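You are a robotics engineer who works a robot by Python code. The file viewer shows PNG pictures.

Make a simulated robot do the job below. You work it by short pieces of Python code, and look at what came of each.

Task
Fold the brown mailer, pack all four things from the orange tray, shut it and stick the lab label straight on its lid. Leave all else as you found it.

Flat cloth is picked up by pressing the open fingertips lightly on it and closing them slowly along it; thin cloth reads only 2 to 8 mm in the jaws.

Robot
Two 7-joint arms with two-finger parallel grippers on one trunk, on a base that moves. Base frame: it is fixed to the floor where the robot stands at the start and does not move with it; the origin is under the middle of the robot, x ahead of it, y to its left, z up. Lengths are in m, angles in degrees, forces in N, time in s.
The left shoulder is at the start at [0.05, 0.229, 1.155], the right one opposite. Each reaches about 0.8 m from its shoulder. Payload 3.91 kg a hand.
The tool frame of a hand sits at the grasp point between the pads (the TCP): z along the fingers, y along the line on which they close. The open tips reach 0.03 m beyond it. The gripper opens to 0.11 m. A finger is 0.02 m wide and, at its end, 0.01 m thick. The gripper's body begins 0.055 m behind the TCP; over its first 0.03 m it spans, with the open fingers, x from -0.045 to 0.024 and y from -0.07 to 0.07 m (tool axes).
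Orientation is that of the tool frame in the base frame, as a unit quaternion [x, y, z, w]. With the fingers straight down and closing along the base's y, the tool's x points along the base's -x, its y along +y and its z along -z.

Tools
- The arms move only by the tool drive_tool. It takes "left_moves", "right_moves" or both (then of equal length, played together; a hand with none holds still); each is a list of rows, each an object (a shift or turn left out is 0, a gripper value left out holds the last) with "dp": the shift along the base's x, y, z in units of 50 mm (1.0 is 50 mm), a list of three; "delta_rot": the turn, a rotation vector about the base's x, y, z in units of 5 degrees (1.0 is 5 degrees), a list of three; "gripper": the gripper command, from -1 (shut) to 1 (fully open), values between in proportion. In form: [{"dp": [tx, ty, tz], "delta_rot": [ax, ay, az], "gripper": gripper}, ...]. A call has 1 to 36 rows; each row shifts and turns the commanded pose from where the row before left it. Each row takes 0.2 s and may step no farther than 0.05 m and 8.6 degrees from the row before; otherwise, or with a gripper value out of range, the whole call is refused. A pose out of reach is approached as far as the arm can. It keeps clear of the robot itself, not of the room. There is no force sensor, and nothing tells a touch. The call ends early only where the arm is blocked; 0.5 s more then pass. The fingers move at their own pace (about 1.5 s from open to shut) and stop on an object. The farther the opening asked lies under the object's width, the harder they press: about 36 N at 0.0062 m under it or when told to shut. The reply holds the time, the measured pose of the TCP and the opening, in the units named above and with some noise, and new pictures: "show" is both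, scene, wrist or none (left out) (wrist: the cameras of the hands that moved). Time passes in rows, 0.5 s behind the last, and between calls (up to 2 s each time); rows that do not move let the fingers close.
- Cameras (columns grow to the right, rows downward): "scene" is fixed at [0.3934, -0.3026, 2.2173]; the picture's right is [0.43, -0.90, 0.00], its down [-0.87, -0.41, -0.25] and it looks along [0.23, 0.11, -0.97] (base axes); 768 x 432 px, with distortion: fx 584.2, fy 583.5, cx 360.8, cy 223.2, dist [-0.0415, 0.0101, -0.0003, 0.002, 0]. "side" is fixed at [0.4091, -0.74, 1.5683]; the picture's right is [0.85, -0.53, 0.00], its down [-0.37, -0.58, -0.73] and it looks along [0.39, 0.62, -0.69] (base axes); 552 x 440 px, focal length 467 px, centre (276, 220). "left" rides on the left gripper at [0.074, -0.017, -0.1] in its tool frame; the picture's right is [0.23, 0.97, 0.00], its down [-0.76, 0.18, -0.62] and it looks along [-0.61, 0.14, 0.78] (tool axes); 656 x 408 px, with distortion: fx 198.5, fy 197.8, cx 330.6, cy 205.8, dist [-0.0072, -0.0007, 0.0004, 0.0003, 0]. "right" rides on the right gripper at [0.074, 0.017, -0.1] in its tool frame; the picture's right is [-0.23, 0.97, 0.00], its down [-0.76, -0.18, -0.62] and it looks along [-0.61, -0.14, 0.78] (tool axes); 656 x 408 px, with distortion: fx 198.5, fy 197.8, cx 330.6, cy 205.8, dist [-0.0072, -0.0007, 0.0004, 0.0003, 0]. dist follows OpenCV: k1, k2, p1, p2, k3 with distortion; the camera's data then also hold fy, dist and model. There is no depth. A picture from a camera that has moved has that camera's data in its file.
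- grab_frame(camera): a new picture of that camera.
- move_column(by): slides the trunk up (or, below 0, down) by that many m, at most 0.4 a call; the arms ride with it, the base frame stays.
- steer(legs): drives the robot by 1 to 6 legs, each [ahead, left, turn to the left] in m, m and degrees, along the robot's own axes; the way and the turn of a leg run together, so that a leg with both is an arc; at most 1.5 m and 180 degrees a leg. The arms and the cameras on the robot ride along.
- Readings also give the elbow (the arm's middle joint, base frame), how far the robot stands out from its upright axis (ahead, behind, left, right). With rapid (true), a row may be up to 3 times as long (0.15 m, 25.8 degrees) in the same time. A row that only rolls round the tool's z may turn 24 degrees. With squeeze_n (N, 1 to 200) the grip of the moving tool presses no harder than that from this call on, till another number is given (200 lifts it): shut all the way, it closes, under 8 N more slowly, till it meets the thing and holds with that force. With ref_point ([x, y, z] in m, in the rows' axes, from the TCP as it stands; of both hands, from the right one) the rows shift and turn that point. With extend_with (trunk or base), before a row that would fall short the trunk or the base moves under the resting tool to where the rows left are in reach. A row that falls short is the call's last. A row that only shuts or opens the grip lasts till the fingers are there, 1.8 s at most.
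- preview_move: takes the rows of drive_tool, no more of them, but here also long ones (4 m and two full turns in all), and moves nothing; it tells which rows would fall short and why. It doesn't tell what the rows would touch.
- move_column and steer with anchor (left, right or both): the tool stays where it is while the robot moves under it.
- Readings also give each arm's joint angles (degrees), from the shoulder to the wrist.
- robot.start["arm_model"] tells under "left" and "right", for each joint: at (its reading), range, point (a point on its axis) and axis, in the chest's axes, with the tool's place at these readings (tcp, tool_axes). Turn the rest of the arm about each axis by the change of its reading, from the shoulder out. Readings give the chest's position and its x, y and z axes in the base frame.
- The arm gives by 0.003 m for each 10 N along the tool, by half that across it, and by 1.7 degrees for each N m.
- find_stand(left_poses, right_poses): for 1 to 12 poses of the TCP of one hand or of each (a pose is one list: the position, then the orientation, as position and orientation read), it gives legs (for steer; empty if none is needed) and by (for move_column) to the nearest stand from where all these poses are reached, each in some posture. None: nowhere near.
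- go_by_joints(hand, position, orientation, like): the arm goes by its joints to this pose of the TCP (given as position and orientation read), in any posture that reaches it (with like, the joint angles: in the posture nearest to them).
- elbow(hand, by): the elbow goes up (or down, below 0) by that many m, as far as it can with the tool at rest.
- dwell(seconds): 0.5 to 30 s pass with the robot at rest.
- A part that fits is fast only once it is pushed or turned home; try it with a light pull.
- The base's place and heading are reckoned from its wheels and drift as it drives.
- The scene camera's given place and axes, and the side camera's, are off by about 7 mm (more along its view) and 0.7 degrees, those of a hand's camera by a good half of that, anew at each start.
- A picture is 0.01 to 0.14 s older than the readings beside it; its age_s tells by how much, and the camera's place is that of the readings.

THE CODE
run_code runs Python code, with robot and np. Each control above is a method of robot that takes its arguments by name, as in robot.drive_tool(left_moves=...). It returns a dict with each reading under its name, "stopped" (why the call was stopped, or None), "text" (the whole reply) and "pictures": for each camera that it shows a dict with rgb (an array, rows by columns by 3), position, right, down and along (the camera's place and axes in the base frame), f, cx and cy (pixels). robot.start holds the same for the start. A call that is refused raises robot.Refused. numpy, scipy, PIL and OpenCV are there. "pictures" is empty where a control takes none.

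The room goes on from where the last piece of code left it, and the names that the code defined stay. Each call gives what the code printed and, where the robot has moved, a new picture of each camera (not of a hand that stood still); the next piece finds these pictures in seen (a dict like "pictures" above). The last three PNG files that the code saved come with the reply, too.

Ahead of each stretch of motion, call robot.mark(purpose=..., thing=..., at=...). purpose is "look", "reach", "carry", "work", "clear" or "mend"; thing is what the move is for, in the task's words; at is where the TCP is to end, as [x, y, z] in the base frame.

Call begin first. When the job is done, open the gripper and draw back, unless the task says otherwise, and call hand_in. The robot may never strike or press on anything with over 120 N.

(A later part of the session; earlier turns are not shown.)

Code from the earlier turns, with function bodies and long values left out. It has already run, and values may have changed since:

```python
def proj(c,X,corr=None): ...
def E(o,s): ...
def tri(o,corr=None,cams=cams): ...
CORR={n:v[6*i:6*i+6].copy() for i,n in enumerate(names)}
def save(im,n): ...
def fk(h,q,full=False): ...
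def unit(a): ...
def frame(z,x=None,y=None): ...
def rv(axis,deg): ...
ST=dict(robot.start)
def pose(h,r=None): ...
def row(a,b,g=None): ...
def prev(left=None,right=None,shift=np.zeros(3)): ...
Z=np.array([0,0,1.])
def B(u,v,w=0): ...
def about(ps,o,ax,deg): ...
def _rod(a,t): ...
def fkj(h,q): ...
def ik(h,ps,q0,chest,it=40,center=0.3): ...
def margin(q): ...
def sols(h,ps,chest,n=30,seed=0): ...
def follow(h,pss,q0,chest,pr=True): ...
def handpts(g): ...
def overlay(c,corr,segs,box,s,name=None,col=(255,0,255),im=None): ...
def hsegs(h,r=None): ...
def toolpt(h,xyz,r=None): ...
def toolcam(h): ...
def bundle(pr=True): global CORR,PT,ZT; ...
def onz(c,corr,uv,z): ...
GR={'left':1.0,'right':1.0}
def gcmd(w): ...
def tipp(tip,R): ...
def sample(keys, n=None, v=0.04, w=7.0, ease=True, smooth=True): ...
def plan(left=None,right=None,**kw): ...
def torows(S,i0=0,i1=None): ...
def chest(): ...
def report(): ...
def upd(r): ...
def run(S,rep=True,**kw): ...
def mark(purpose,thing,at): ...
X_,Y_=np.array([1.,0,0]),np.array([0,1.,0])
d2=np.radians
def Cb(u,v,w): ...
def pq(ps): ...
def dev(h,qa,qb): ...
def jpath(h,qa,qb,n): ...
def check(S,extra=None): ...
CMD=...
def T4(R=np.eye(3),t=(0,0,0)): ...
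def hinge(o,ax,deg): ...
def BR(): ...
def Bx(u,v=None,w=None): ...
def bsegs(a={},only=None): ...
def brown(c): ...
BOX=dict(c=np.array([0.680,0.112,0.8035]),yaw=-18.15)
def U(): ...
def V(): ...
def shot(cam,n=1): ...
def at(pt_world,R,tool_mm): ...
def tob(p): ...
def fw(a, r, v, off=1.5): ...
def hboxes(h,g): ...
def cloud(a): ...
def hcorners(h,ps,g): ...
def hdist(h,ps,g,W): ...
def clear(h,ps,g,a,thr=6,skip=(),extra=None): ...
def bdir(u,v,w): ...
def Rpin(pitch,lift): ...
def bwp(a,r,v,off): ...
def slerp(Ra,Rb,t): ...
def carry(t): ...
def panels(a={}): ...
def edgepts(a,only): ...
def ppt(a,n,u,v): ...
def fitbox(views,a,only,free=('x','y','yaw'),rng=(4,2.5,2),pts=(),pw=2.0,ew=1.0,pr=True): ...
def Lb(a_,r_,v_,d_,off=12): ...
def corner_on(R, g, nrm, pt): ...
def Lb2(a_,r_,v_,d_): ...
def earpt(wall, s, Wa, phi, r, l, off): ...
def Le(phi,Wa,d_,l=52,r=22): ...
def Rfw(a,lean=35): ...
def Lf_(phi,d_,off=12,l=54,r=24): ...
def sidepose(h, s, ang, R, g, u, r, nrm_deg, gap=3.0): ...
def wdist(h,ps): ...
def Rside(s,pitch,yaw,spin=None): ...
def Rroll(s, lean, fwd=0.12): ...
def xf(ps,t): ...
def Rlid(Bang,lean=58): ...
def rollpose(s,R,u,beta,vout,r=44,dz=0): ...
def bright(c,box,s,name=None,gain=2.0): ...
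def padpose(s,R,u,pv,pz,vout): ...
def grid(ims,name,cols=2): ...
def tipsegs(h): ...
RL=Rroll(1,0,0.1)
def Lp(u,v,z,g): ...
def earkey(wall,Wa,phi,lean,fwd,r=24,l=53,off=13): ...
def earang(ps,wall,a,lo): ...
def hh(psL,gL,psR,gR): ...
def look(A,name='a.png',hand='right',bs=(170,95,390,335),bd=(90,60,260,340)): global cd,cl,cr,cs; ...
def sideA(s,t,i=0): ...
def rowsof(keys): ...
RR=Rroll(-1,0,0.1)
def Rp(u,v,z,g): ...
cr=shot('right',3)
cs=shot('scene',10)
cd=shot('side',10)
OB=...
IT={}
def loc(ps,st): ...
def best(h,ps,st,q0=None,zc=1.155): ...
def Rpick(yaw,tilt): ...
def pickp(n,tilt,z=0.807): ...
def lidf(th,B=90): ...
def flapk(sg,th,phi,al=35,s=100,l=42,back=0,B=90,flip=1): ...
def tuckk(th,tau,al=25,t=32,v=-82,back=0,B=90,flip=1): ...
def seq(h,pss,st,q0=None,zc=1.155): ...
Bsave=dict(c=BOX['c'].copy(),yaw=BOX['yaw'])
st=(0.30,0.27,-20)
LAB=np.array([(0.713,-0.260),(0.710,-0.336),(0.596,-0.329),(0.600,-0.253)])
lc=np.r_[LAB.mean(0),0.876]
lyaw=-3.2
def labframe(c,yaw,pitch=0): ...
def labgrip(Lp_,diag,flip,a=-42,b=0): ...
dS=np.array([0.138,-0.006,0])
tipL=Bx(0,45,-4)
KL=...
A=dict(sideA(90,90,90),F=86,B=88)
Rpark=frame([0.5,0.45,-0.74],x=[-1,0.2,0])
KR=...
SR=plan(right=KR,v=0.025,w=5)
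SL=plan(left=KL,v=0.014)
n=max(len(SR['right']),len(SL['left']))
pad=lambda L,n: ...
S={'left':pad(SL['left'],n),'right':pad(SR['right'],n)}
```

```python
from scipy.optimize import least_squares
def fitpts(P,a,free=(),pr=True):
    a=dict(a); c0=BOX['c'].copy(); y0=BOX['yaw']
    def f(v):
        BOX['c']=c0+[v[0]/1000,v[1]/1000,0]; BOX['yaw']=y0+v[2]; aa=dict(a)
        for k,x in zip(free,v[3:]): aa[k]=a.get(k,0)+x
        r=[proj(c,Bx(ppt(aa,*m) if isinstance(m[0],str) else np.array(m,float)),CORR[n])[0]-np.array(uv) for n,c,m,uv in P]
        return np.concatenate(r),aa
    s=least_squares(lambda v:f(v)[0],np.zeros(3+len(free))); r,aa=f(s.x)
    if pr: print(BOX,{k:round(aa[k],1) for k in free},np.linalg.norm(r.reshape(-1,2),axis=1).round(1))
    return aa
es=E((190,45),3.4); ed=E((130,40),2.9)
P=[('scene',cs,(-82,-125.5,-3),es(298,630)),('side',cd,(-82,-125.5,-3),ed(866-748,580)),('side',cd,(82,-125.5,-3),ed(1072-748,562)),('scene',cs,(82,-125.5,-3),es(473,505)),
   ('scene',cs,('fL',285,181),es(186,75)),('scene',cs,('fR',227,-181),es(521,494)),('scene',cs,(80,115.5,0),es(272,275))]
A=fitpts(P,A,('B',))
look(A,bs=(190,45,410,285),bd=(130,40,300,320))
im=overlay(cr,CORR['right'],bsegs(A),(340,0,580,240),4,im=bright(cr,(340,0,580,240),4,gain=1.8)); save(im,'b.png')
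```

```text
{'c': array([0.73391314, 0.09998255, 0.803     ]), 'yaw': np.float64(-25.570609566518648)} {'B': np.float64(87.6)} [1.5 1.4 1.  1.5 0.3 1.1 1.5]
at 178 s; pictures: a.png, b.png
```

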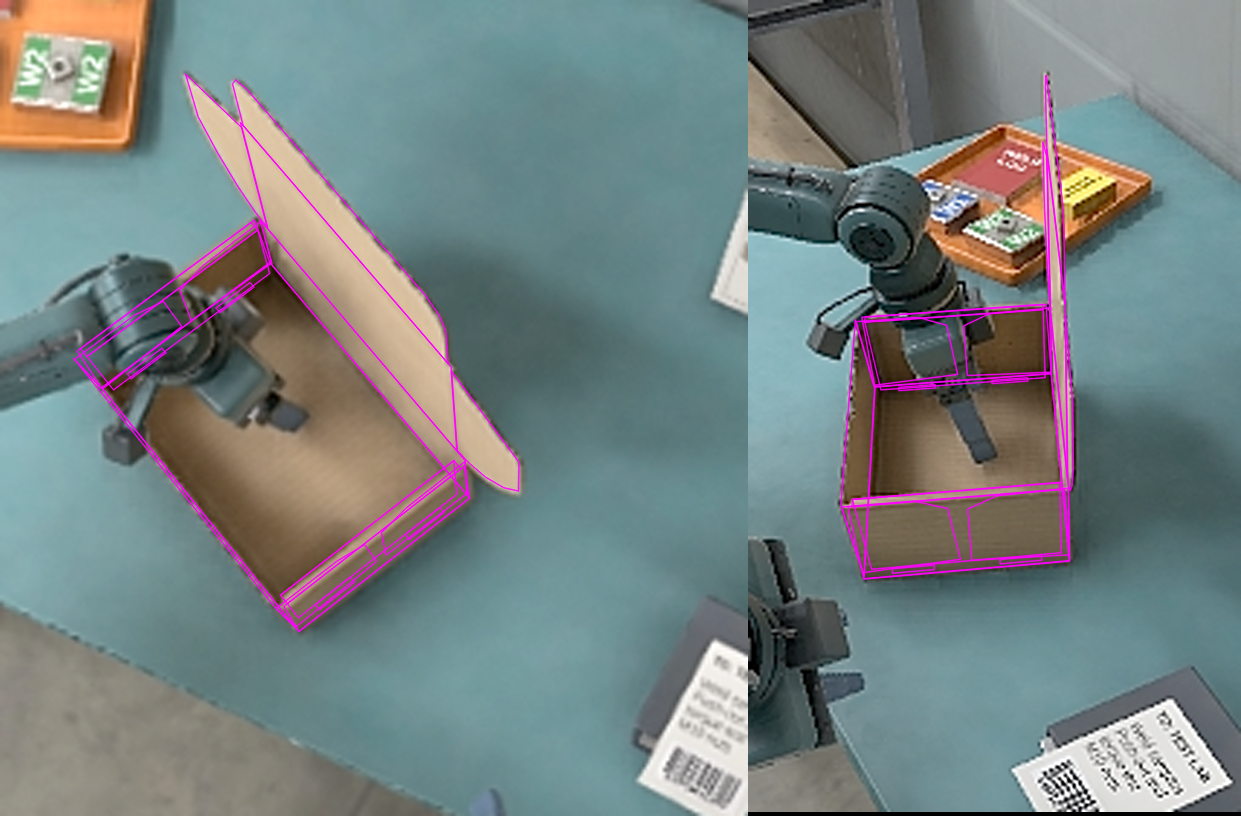

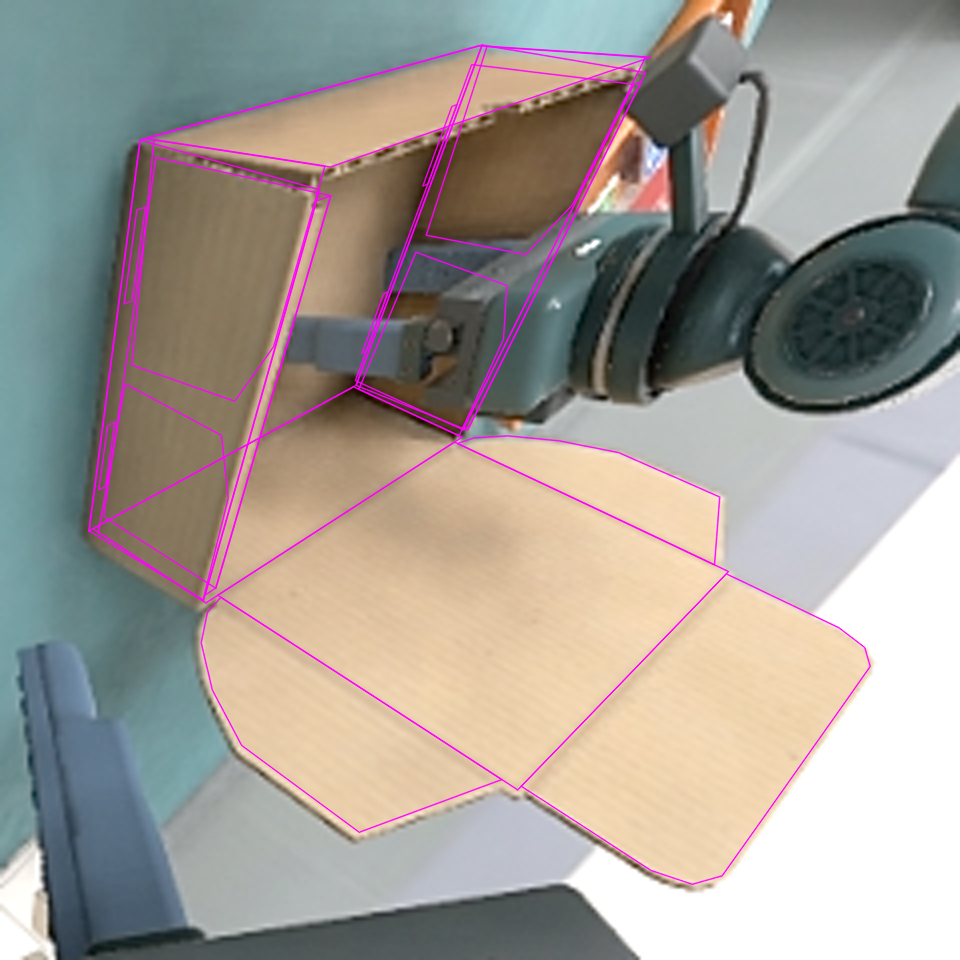

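```python
p,R_=CMD['left']; tip0=p+0.03*R_[:,2]
b0=ST['robot x, y, heading']; print(b0,tob(tip0))
Rn=Rpick(50,12)
KL=[tipp(tip0+[-0.012,0.002,0.06],R_)+(gcmd(0.09),),tipp(tip0+[-0.04,0.04,0.125],slerp(R_,Rn,0.12))+(gcmd(0.09),),tipp([0.65,0.36,0.95],slerp(R_,Rn,0.6))+(gcmd(0.088),),tipp([0.598,0.498,0.95],Rn)+(gcmd(0.086),)]
S=plan(left=KL,v=0.04,w=7); print(len(S['left']))
for s in S['left']: 
    c_=clear('left',s[:2],0.09,A,thr=10)
    if c_: print(tob(s[0]+0.03*s[1][:,2]).round(),c_)
q,w_=follow('left',[s[:2] for s in S['left']],ST['left_joint angles'],chest(),pr=False); print(q.round(),w_)
D0_=shot('side'); print('bench corner',tri({'scene':(85,28),'side':(30,53)},CORR,{'scene':cs,'side':cd}))
```

```text
[0.1363, 0.1016, -0.4] [15.4019481  58.28013524 -4.        ]
15
[14. 58. 10.] ['tip/base 7', 'finger/eFL 5', 'tip/eBL 8', 'finger/eBL 3', 'finger/sL 6', 'finger/tL -1', 'tip/iL 3', 'finger/iL -1', 'table 10']
[ 8. 56. 37.] ['finger/eFL 6', 'tip/eBL 9', 'finger/eBL 5', 'finger/sL 8', 'finger/tL 0', 'tip/iL 5', 'finger/iL -0']
[-2. 56. 72.] ['tip/tL 5', 'tip/iL 5']
[ 90.  70. -88. 104.  79. -90.  84.] (np.float64(24.5135501717282), np.float64(9.265978502627648e-15))
bench corner [0.6218681  0.44812948 1.16820806]
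at 178 s; pictures: none, as the robot has not moved
```

```python
for z in(0.8,0.95): print('bench',onz(cd,CORR['side'],(30,53),z).round(2),onz(cd,CORR['side'],(198,14),z).round(2))
KL=[tipp(tip0+[-0.001,0,0.008],R_)+(gcmd(0.074),1.2),tipp(tip0+[-0.012,0.0,0.06],R_)+(gcmd(0.074),),tipp(tip0+[-0.04,0.035,0.125],slerp(R_,Rn,0.12))+(gcmd(0.074),),tipp([0.65,0.36,0.95],slerp(R_,Rn,0.6))+(gcmd(0.08),),tipp([0.598,0.498,0.95],Rn)+(gcmd(0.086),)]
S=plan(left=KL,v=0.04,w=7); print(len(S['left']))
mark('reach','weld log book in the orange tray',[0.889,0.469,0.98])
run(S,rep=False)
r=upd(robot.steer(legs=[[0.1156,0.2387,-25.2]])); print(r['stopped'],r['robot x, y, heading'],r['stands out'])
CMD={h:pose(h) for h in CMD}; report()
```

```text
bench [0.56 1.25 0.8 ] [1.28 1.27 0.8 ]
bench [0.53 0.86 0.95] [1.11 0.88 0.95]
16
None [0.3008, 0.3046, -25.8] [0.506, 0.295, 0.58, 0.602]
left [0.8805 0.4609 0.9794] err mm [0. 0. 0.] deg [0. 0. 0.] w 0.0858 [73.4, 69.8, -67.8, 105.6, 73.9, -96.6, 82.9]
right [ 0.5125 -0.1334  0.9877] err mm [0. 0. 0.] deg [0. 0. 0.] w 0.0276 [51.6, 99.2, -60.7, 131.9, 96.8, -38.1, 48.4]
t 184.9 chest [0.3001, 0.3034, 1.1546] stopped None
at 185 s; pictures: scene, right, left, side
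```

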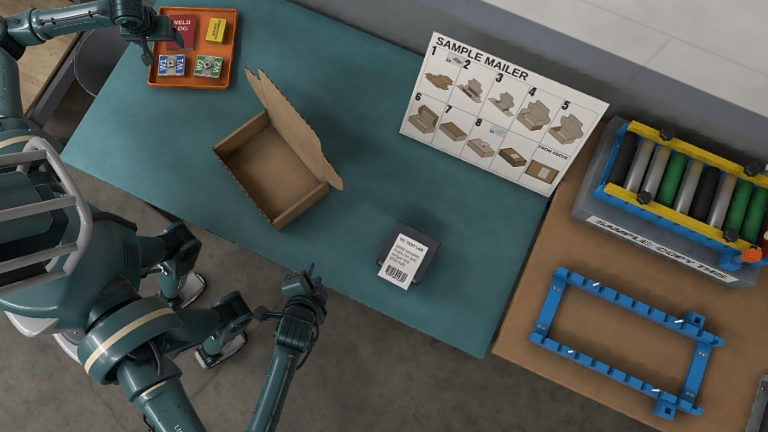

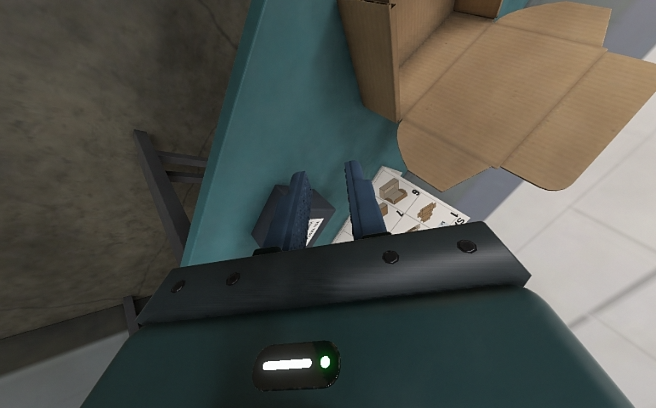

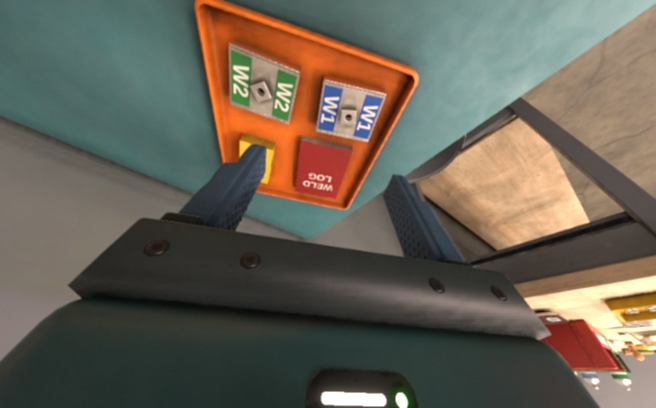

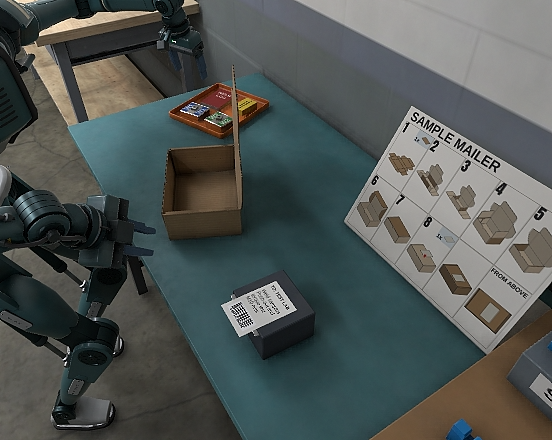

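```python
print(ST['left_elbow'])
cl=shot('left',6); cr=shot('right',4); cs=shot('scene',4); cd=shot('side',4)
def itsegs(names=None):
    S=[]
    for n,d in IT.items():
        if names and n not in names: continue
        P=d['P']; S+=[(P[i],P[(i+1)%4]) for i in range(4)]
    return S
bl=(185,0,435,220)
save(overlay(cl,CORR['left'],itsegs(),bl,5,im=bright(cl,bl,5,gain=1.6)),'a.png')
br=(330,0,656,200)
save(overlay(cr,CORR['right'],bsegs(A,['base','sR','B','lid','tuck','fR','fL']),br,4,im=bright(cr,br,4,gain=1.6)),'b.png')
```

```text
[0.6787, 0.6917, 1.125]
at 185 s; pictures: a.png, b.png
```

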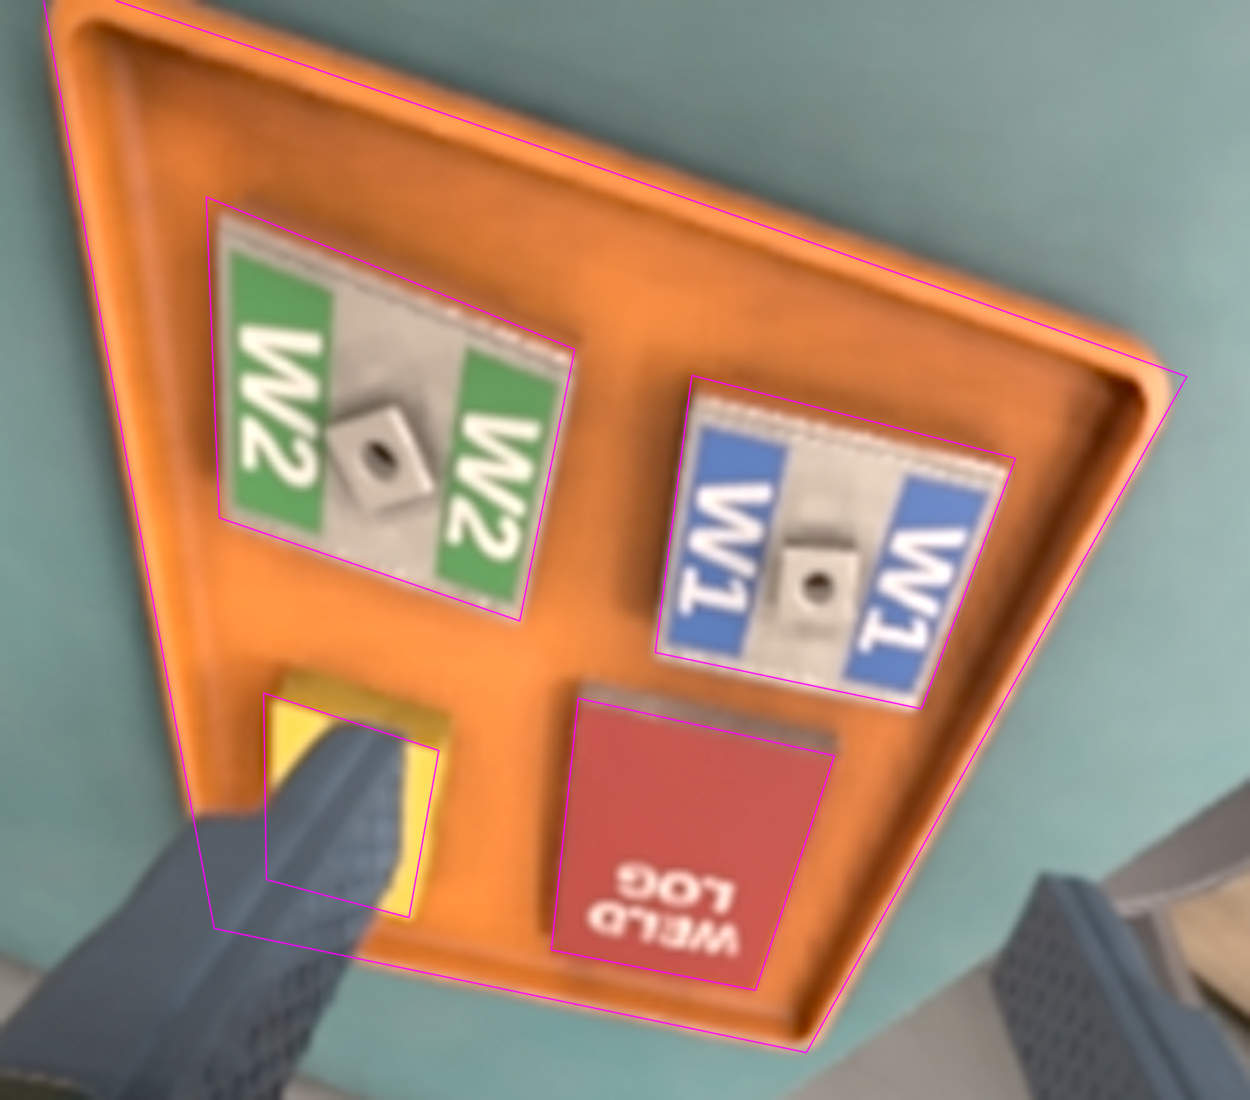

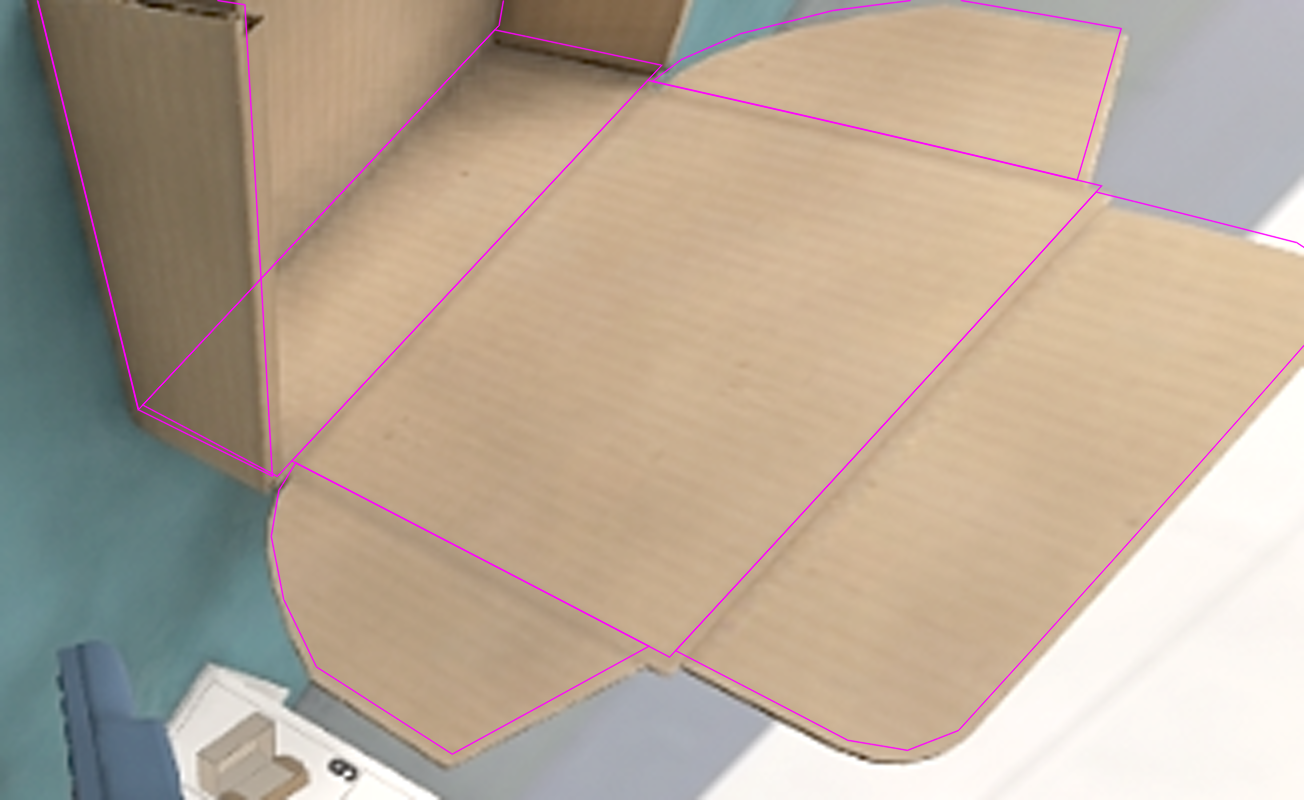

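```python
el=E(bl[:2],5); es=E((140,0),11); ed=E((165,78),13); cams3={'scene':cs,'side':cd,'left':cl}
LP={'green':[(520,620),(222,515),(218,212),(575,355)],'blue':[(918,708),(655,655),(695,392),(1012,465)],'book':[(757,990),(552,950),(580,698),(835,757)],'yellow':[(413,920),None,(270,698),(442,752)]}
for n,P in LP.items():
    W=np.array([tri({'side':ed(*OB[n][i][1]),'left':el(*P[i])},CORR,cams3) for i in range(4) if P[i]]); z=W[:,2].mean()
    Wl=np.array([onz(cl,CORR['left'],el(*P[i]),IT[n]['c'][2]) if P[i] else IT[n]['P'][i] for i in range(4)])
    e1=(Wl[0]-Wl[3]+Wl[1]-Wl[2])/2; e2_=(Wl[0]-Wl[1]+Wl[3]-Wl[2])/2
    print(n,W[:,2].round(4),'shift',((Wl.mean(0)-IT[n]['c'])*1000).round(1),'L %.1f W %.1f'%(np.linalg.norm(e1)*1000,np.linalg.norm(e2_)*1000),'yaw %.1f %.1f'%(np.degrees(np.arctan2(e1[1],e1[0])),np.degrees(np.arctan2(e2_[1],e2_[0]))-90))
# bottom edges of the book and the yellow box in the left camera
for n,i,uv in[('book',2,(583,680)),('book',3,(836,735)),('yellow',3,(450,718)),('yellow',2,(285,672))]:
    top=onz(cl,CORR['left'],el(*LP[n][i]),IT[n]['c'][2]); zs=np.arange(0.78,0.83,0.0005); pr=proj(cl,np.c_[np.tile(top[:2],(len(zs),1)),zs],CORR['left']); print(n,'bottom',zs[np.argmin(np.linalg.norm(pr-el(*uv),axis=1))].round(4))
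Tin=np.array([onz(cl,CORR['left'],el(*uv),0.820) for uv in[(803,1040),(1143,395),(80,22),(215,800)]]); print(Tin.round(3))
def dline(p,a,b): d=unit(b-a); return abs(np.cross(d,p-a)[2])*1000
for n in IT:
    if n=='tray': continue
    P=IT[n]['P']; print(n,'left wall',[round(dline(P[i],Tin[0],Tin[1])) for i in(0,3)],'front',[round(dline(P[i],Tin[1],Tin[2])) for i in(2,3)],'right',[round(dline(P[i],Tin[2],Tin[3])) for i in(1,2)])
```

```text
green [0.8224 0.8233 0.8222 0.8222] shift [0.1 0.8 0. ] L 60.5 W 69.7 yaw 17.0 17.5
blue [0.8239 0.8251 0.822  0.8226] shift [1.1 0.5 0. ] L 60.7 W 69.3 yaw 26.4 26.5
book [0.8157 0.8177 0.8175 0.8172] shift [-0.2  0.3  0. ] L 101.7 W 73.0 yaw 25.7 23.9
yellow [0.8259 0.8271 0.8239] shift [0.1 1.1 0. ] L 70.2 W 45.8 yaw 16.8 17.2
book bottom 0.8095
book bottom 0.8075
yellow bottom 0.8105
yellow bottom 0.8135
[[1.033 0.602 0.82 ]
 [0.825 0.516 0.82 ]
 [0.901 0.325 0.82 ]
 [1.06  0.392 0.82 ]]
book left wall [24, 31] front [107, 104] right [106, 102]
yellow left wall [145, 138] front [125, 129] right [15, 21]
blue left wall [15, 21] front [22, 17] right [119, 114]
green left wall [120, 115] front [19, 24] right [14, 19]
at 185 s; pictures: none, as the robot has not moved
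```

```python
def chestinfo(): b=ST['robot x, y, heading']; c=chest(); return (c[0],c[1],b[2]),c[2]
def fol(h,pss,q0=None):
    st_,zc=chestinfo(); q,w_=follow(h,[loc(p[:2],st_) for p in pss],q0 if q0 is not None else ST[h+'_joint angles'],np.array([0,0,zc]),pr=False); return q.round(),np.round(w_,3)
IT['book']['yaw']=24.9; IT['green']['yaw']=17.4; IT['blue']['yaw']=26.4; IT['yellow']['yaw']=17.1
for n,d in(('green',(0,.5)),('blue',(.5,.3)),('yellow',(0,.7)),('book',(0,.2))): IT[n]['c']=IT[n]['c']+[d[0]/1000,d[1]/1000,0]
def abv(ps,h,back=0.2): 
    d=-ps[1][:,2].copy(); d[2]=0; return (ps[0]+Z*h+d*h*back/0.2,ps[1])
pk=pickp('book',12,0.8085); g=gcmd(0.086)
S=plan(left=[abv(pk,0.075)+(g,),abv(pk,0.025,0.1)+(g,),pk+(g,2)],v=0.03,w=6); print(len(S['left']),fol('left',S['left']))
mark('reach','weld log book',pk[0]); run(S)
cl=shot('left',3); b_=(150,0,500,260); save(overlay(cl,CORR['left'],itsegs(),b_,3,im=bright(cl,b_,3,gain=1.6)),'a.png')
```

```text
10 (array([ 64.,  59., -74.,  70.,  69., -73.,  63.]), array([22.109,  0.   ]))
left [0.9864 0.5135 0.8406] err mm [-0.8  0.1  2.8] deg [ 0.1  0.  -0.1] w 0.0858 [63.7, 59.3, -72.8, 70.1, 68.6, -74.5, 62.6]
right [ 0.511  -0.1344  0.9872] err mm [-1.5 -1.  -0.5] deg [-0.1 -0.1 -0.1] w 0.0276 [51.8, 99.3, -60.6, 131.9, 97.0, -38.3, 48.4]
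t 187.8 chest [0.3004, 0.3022, 1.1536] stopped None
at 188 s; pictures: scene, left, side, a.png
```

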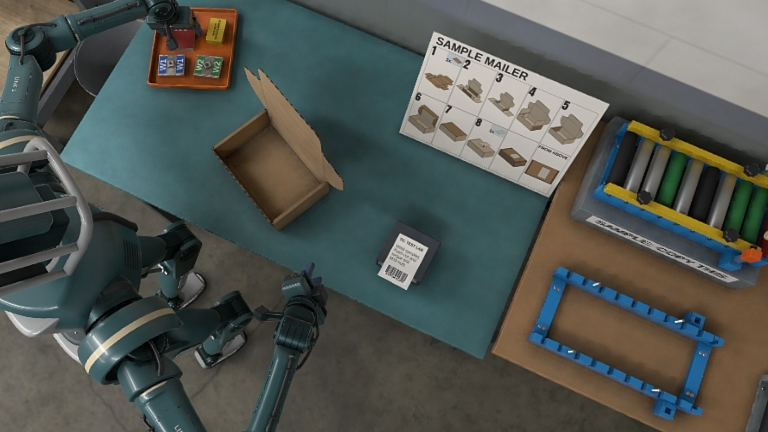

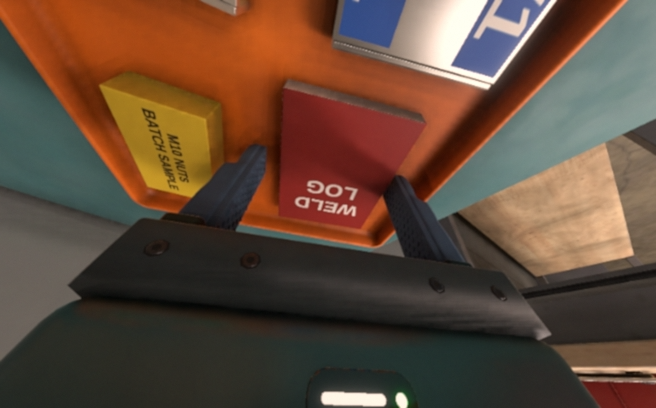

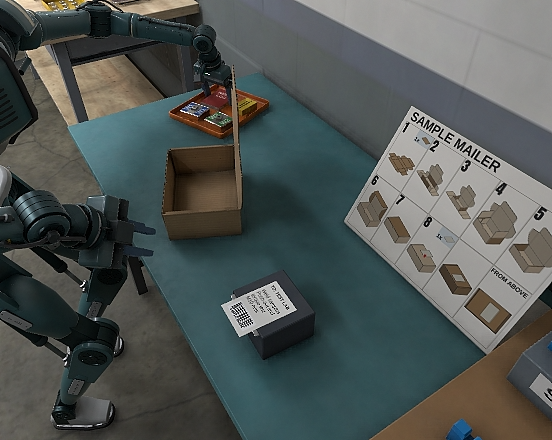

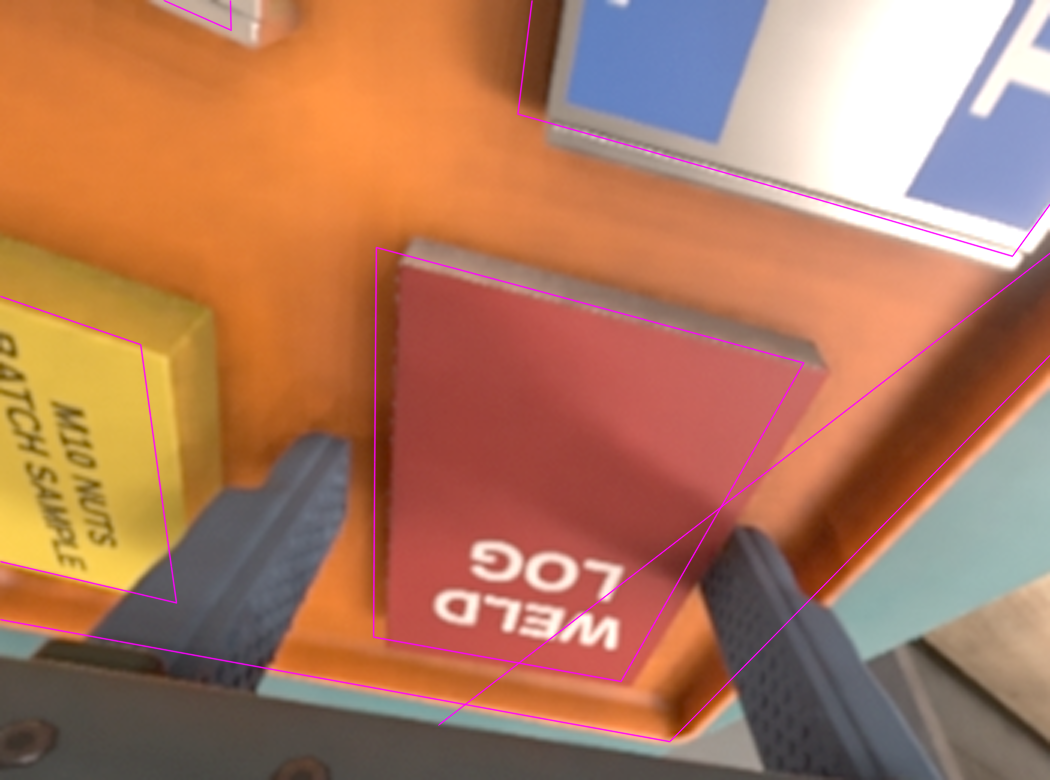

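```python
lft=lambda n:np.array([-np.sin(d2(IT[n]['yaw'])),np.cos(d2(IT[n]['yaw'])),0])
pk=(pk[0]+lft('book')*0.003+Z*0.0028,pk[1])
S={'left':[pk+(gcmd(0.08),),pk+(-1,)]}
mark('reach','weld log book: grip',pk[0]); run(S,squeeze_n=20)
cl=shot('left',3); b_=(150,0,500,260); save(overlay(cl,CORR['left'],itsegs(),b_,2.5,im=bright(cl,b_,2.5,gain=1.6)),'a.png')
def putp(u,v,z,tilt): return tipp(Bx(u,v,z),Rpick(BOX['yaw'],tilt))
def carrykeys(pk,pt,g,zc=0.935):
    tip=lambda ps:ps[0]+0.03*ps[1][:,2]
    a=tip(pk); b=tip(pt); tb=tob(b)
    k1=abv(pk,0.04,0.05); 
    m1=a*0.72+Bx(-20,250,0)*0.28; m1[2]=zc-0.035
    m2=Bx(-15,235,0); m2[2]=zc
    m3=Bx(tb[0]-14,tb[1]+45,0); m3[2]=zc-0.008
    m4=Bx(tb[0]-6,tb[1]+3,0); m4[2]=0.803+0.075
    K=[k1,tipp(m1,slerp(pk[1],pt[1],0.15)),tipp(m2,slerp(pk[1],pt[1],0.65)),tipp(m3,slerp(pk[1],pt[1],0.97)),tipp(m4,pt[1])]
    return [k+(g,) for k in K]
pt=putp(8,50,2.6,12)
K=carrykeys(pk,pt,-1)+[abv(pt,0.018,0.05)+(-1,),pt+(-1,2.5)]
S=plan(left=K,v=0.04,w=6.5); print(len(S['left']),fol('left',S['left']))
def itcloud(n,pk,ps,zb=0.808):
    P=IT[n]['P']; C=np.concatenate([np.linspace(P[i],P[(i+1)%4],8) for i in range(4)]); C=np.concatenate([C,np.c_[C[:,:2],np.full(len(C),zb)]])
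    return (C-pk[0])@pk[1]@ps[1].T+ps[0]
def boxdist(W):
    C=cloud(A); Q=Bx(np.concatenate([C[k] for k in C if k!='base' and not k.startswith('slot')])); from scipy.spatial import cKDTree
    return cKDTree(Q).query(W)[0].min()*1000
for s in S['left']: print(tob(s[0]+0.03*s[1][:,2]).round(),round(boxdist(itcloud('book',pk,s))),clear('left',s[:2],0.073,A,thr=10))
```

```text
left [0.9864 0.5153 0.843 ] err mm [ 0.5 -0.9  2.4] deg [ 0.1  0.  -0.1] w 0.0743 [63.7, 60.0, -72.7, 70.9, 68.8, -74.7, 62.5]
right [ 0.511  -0.1344  0.9872] err mm [-1.5 -1.  -0.5] deg [-0.1 -0.1 -0.1] w 0.0276 [51.8, 99.3, -60.6, 131.9, 97.0, -38.3, 48.4]
t 188.9 chest [0.3004, 0.3022, 1.1536] stopped None
18 (array([ 73.,  23., -92.,  93.,  62., -79.,  74.]), array([28.009,  0.   ]))
[ 51. 489.  23.] 272 []
[ 50. 487.  50.] 260 []
[ 43. 464.  77.] 232 []
[ 33. 426.  96.] 197 []
[ 23. 392. 107.] 171 []
[ 11. 356. 116.] 149 []
[  0. 318. 124.] 123 []
[ -9. 280. 130.] 90 []
[-15. 242. 132.] 58 []
[-15. 203. 132.] 44 []
[-13. 161. 130.] 45 []
[-10. 122. 127.] 43 []
[ -5.  89. 122.] 40 []
[ 0. 60. 93.] 25 []
[ 4. 51. 55.] 28 []
[ 7. 50. 19.] 23 []
[ 8. 50.  6.] 22 ['tip/base 4', 'table 7']
[ 8. 50.  3.] 21 ['tip/base 1', 'body/tL 10', 'body/iL 10', 'table 4']
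at 189 s; pictures: scene, left, side, a.png
```

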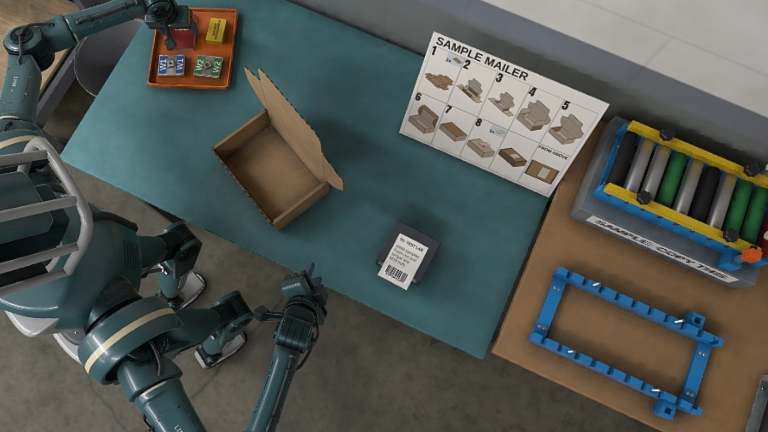

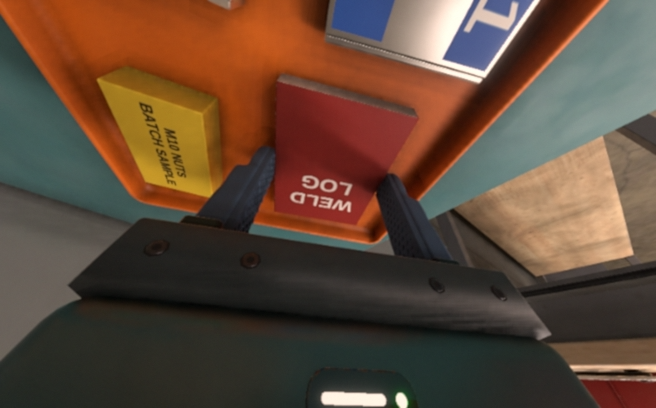

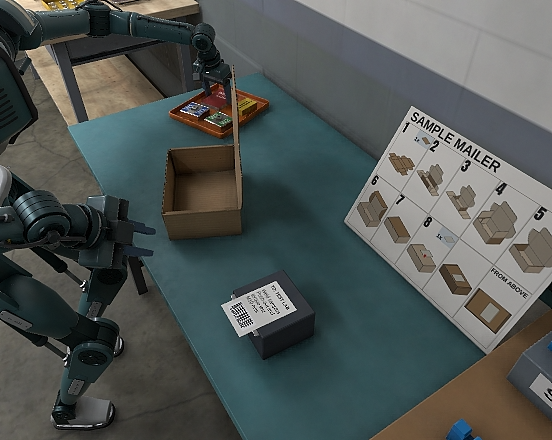

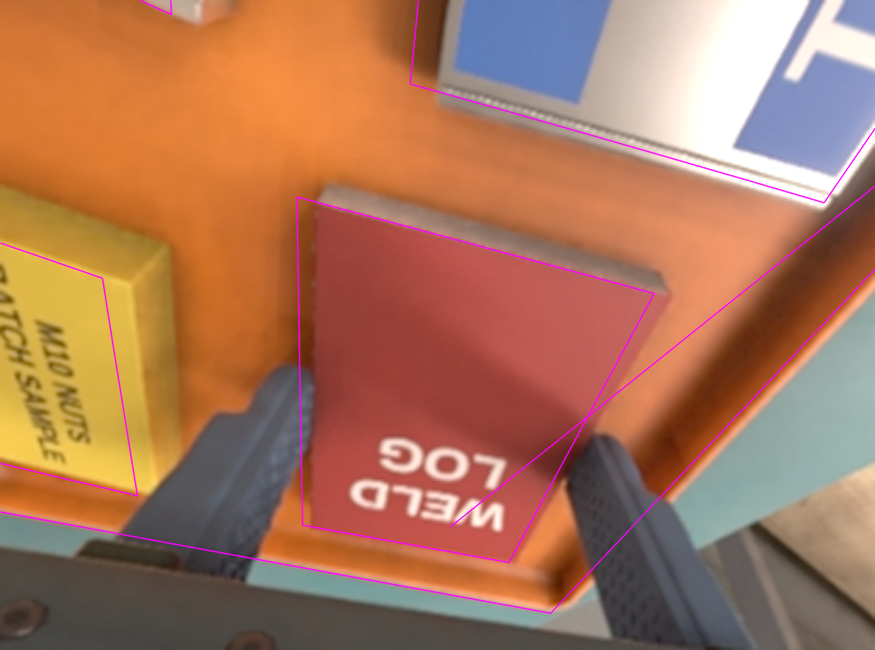

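```python
cl=shot('left',8); b_=(235,125,425,225)
im=bright(cl,b_,8,gain=2.4); im=overlay(cl,CORR['left'],tipsegs('left'),b_,8,im=im,col=(0,255,0)); save(im,'a.png')
cd=shot('side',6); b2=(185,55,255,125); im=bright(cd,b2,11,gain=2.0); im=overlay(cd,CORR['side'],tipsegs('left'),b2,11,im=im,col=(0,255,0)); save(im,'b.png')
e_=E((150,0),2.5)
for z in(0.812,0.815,0.818,0.821):
    W=np.array([onz(cl,CORR['left'],e_(*uv),z) for uv in[(318,202),(668,296),(525,565),(312,527)]]); print(z,(np.linalg.norm(W-np.roll(W,-1,0),axis=1)*1000).round(1),W.mean(0).round(4))
```

```text
0.812 [ 75.7 108.8  81.1 107.7] [0.9955 0.5226 0.812 ]
0.815 [ 73.6 105.8  78.8 104.8] [0.9933 0.521  0.815 ]
0.818 [ 71.5 102.8  76.6 101.8] [0.9911 0.5195 0.818 ]
0.821 [69.4 99.7 74.3 98.8] [0.9889 0.5179 0.821 ]
at 189 s; pictures: a.png, b.png
```

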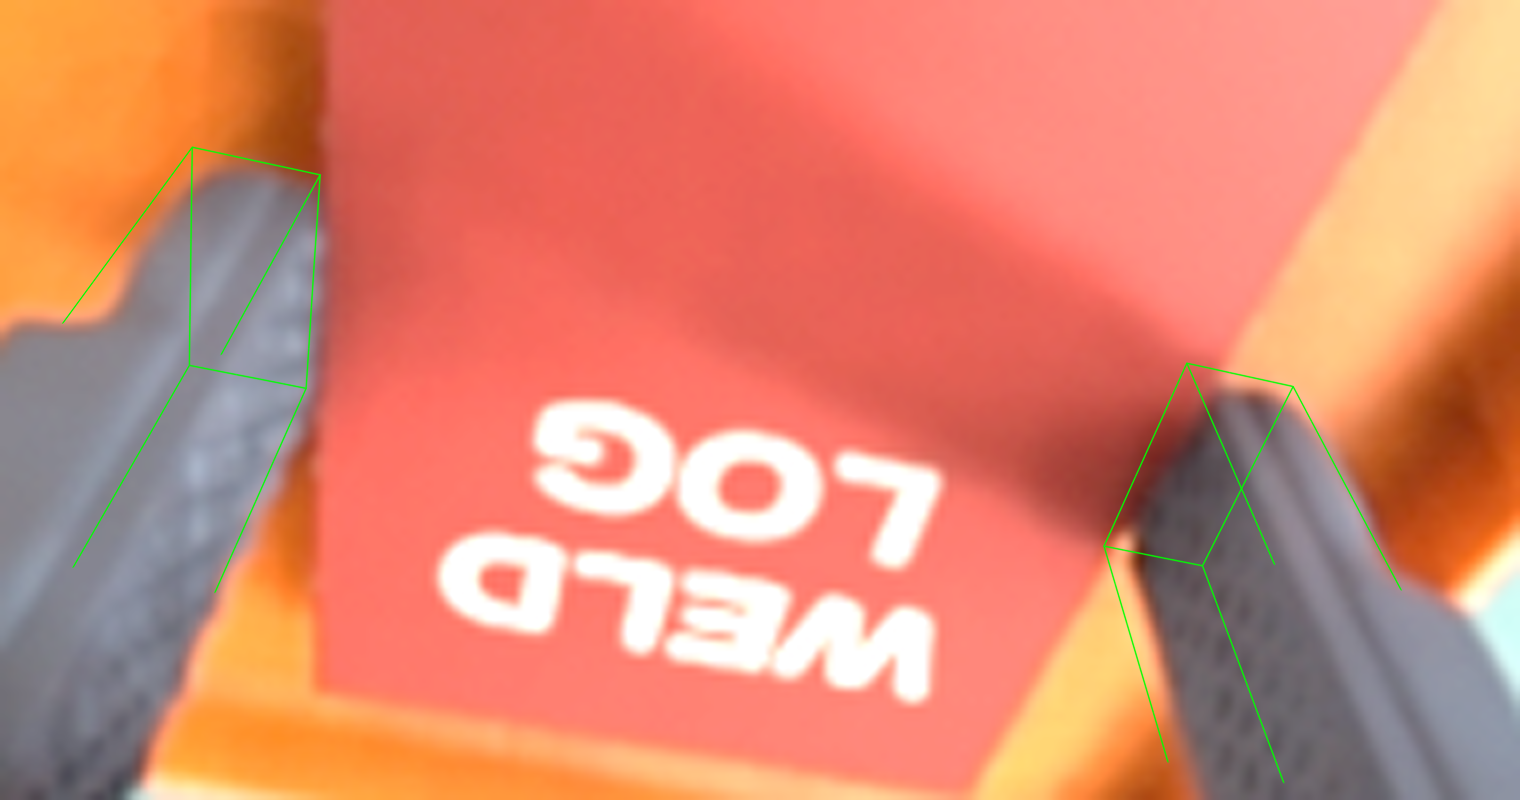

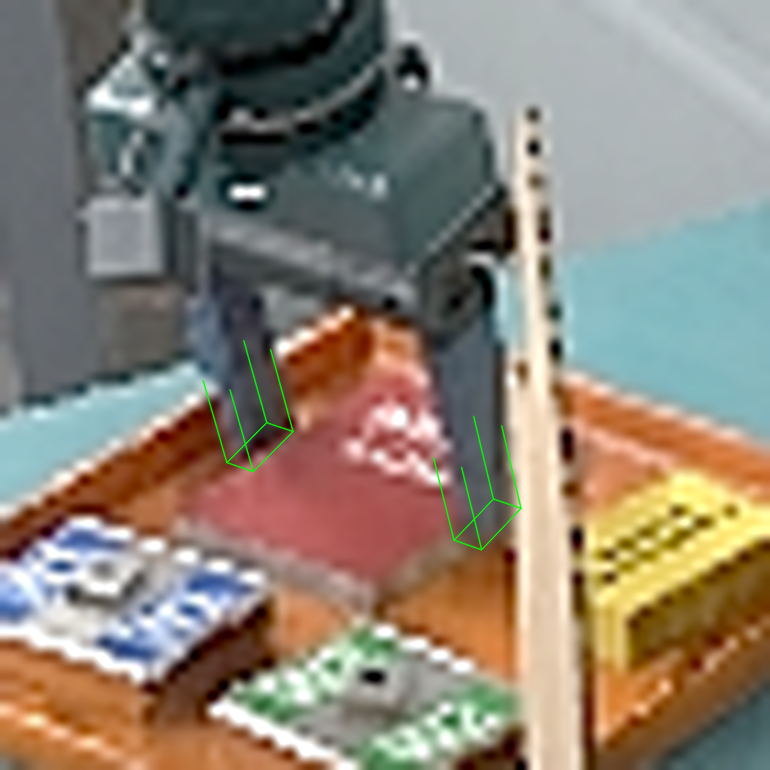

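```python
pk=(pk[0]-Z*0.0035+lft('book')*0.0005,pk[1])
S={'left':[(pk[0]+Z*0.002,pk[1],gcmd(0.08)),pk+(gcmd(0.08),),pk+(gcmd(0.08),),pk+(-1,)]}
mark('mend','weld log book: grip it lower',pk[0]); run(S)
cl=shot('left',6); b_=(235,125,425,225)
im=bright(cl,b_,6,gain=2.4); im=overlay(cl,CORR['left'],tipsegs('left'),b_,6,im=im,col=(0,255,0)); save(im,'a.png')
```

```text
left [0.9851 0.5161 0.841 ] err mm [-0.6 -0.5  3.9] deg [ 0.1  0.  -0.1] w 0.0743 [63.3, 59.8, -72.7, 70.5, 68.7, -74.3, 62.5]
right [ 0.511  -0.1344  0.9872] err mm [-1.5 -1.  -0.5] deg [-0.1 -0.1 -0.1] w 0.0276 [51.8, 99.3, -60.6, 131.9, 97.0, -38.3, 48.4]
t 190.4 chest [0.3004, 0.3022, 1.1536] stopped None
at 190 s; pictures: scene, left, side, a.png
```

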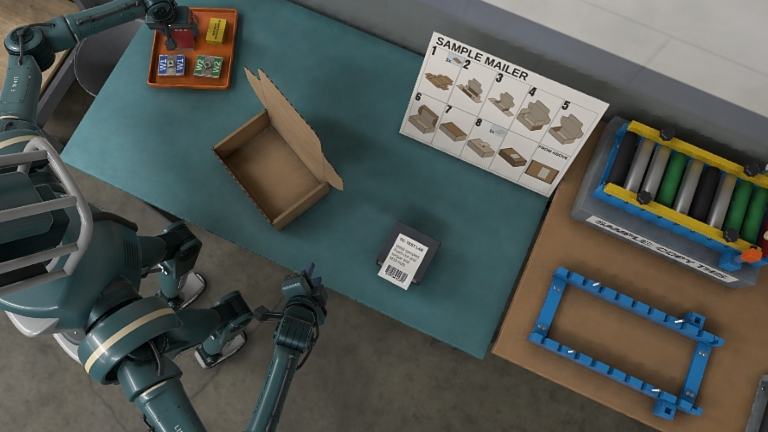

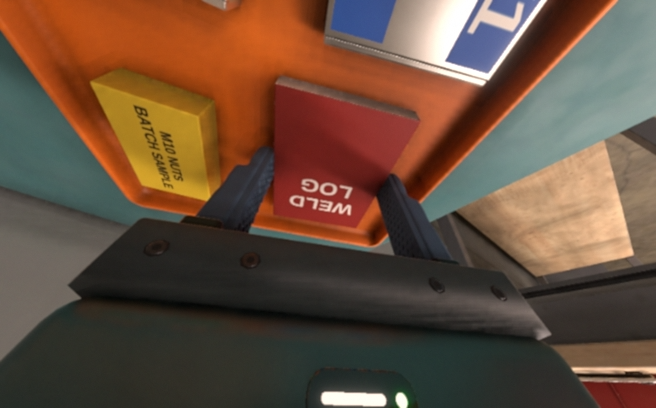

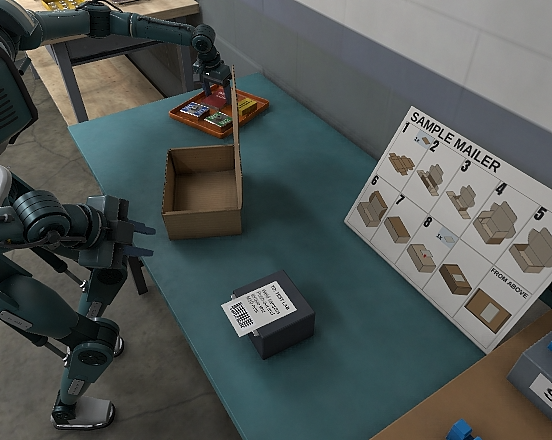

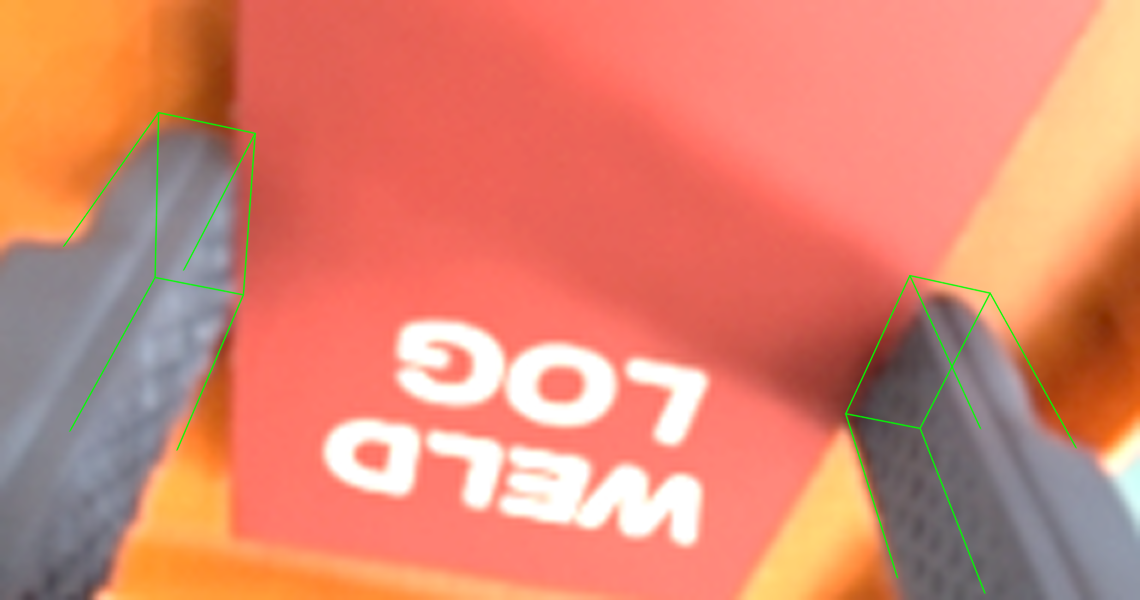

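```python
pt=putp(10,48,2.0,12)
K=carrykeys(pk,pt,-1)+[abv(pt,0.018,0.05)+(-1,),pt+(-1,2.5)]
K[0]=K[0]+(1.6,)
S=plan(left=K,v=0.04,w=6.5)
mark('carry','weld log book into the mailer',pt[0]); run(S)
cl=shot('left',3); b_=(60,0,600,260); save(overlay(cl,CORR['left'],bsegs(A,['base','iL','iR','F']),b_,2.5,im=bright(cl,b_,2.5,gain=2.2)),'a.png')
```

```text
left [0.7589 0.1409 0.8386] err mm [ 0.9 -0.8  4.3] deg [-0.2  0.   0.2] w 0.0742 [66.6, 22.2, -83.5, 92.5, 57.1, -84.1, 70.5]
right [ 0.5108 -0.1344  0.9873] err mm [-1.7 -1.  -0.4] deg [-0.1 -0.1 -0.1] w 0.0276 [51.6, 99.2, -60.8, 131.9, 96.8, -38.1, 48.4]
t 194.4 chest [0.2986, 0.304, 1.1541] stopped None
at 194 s; pictures: scene, left, side, a.png
```

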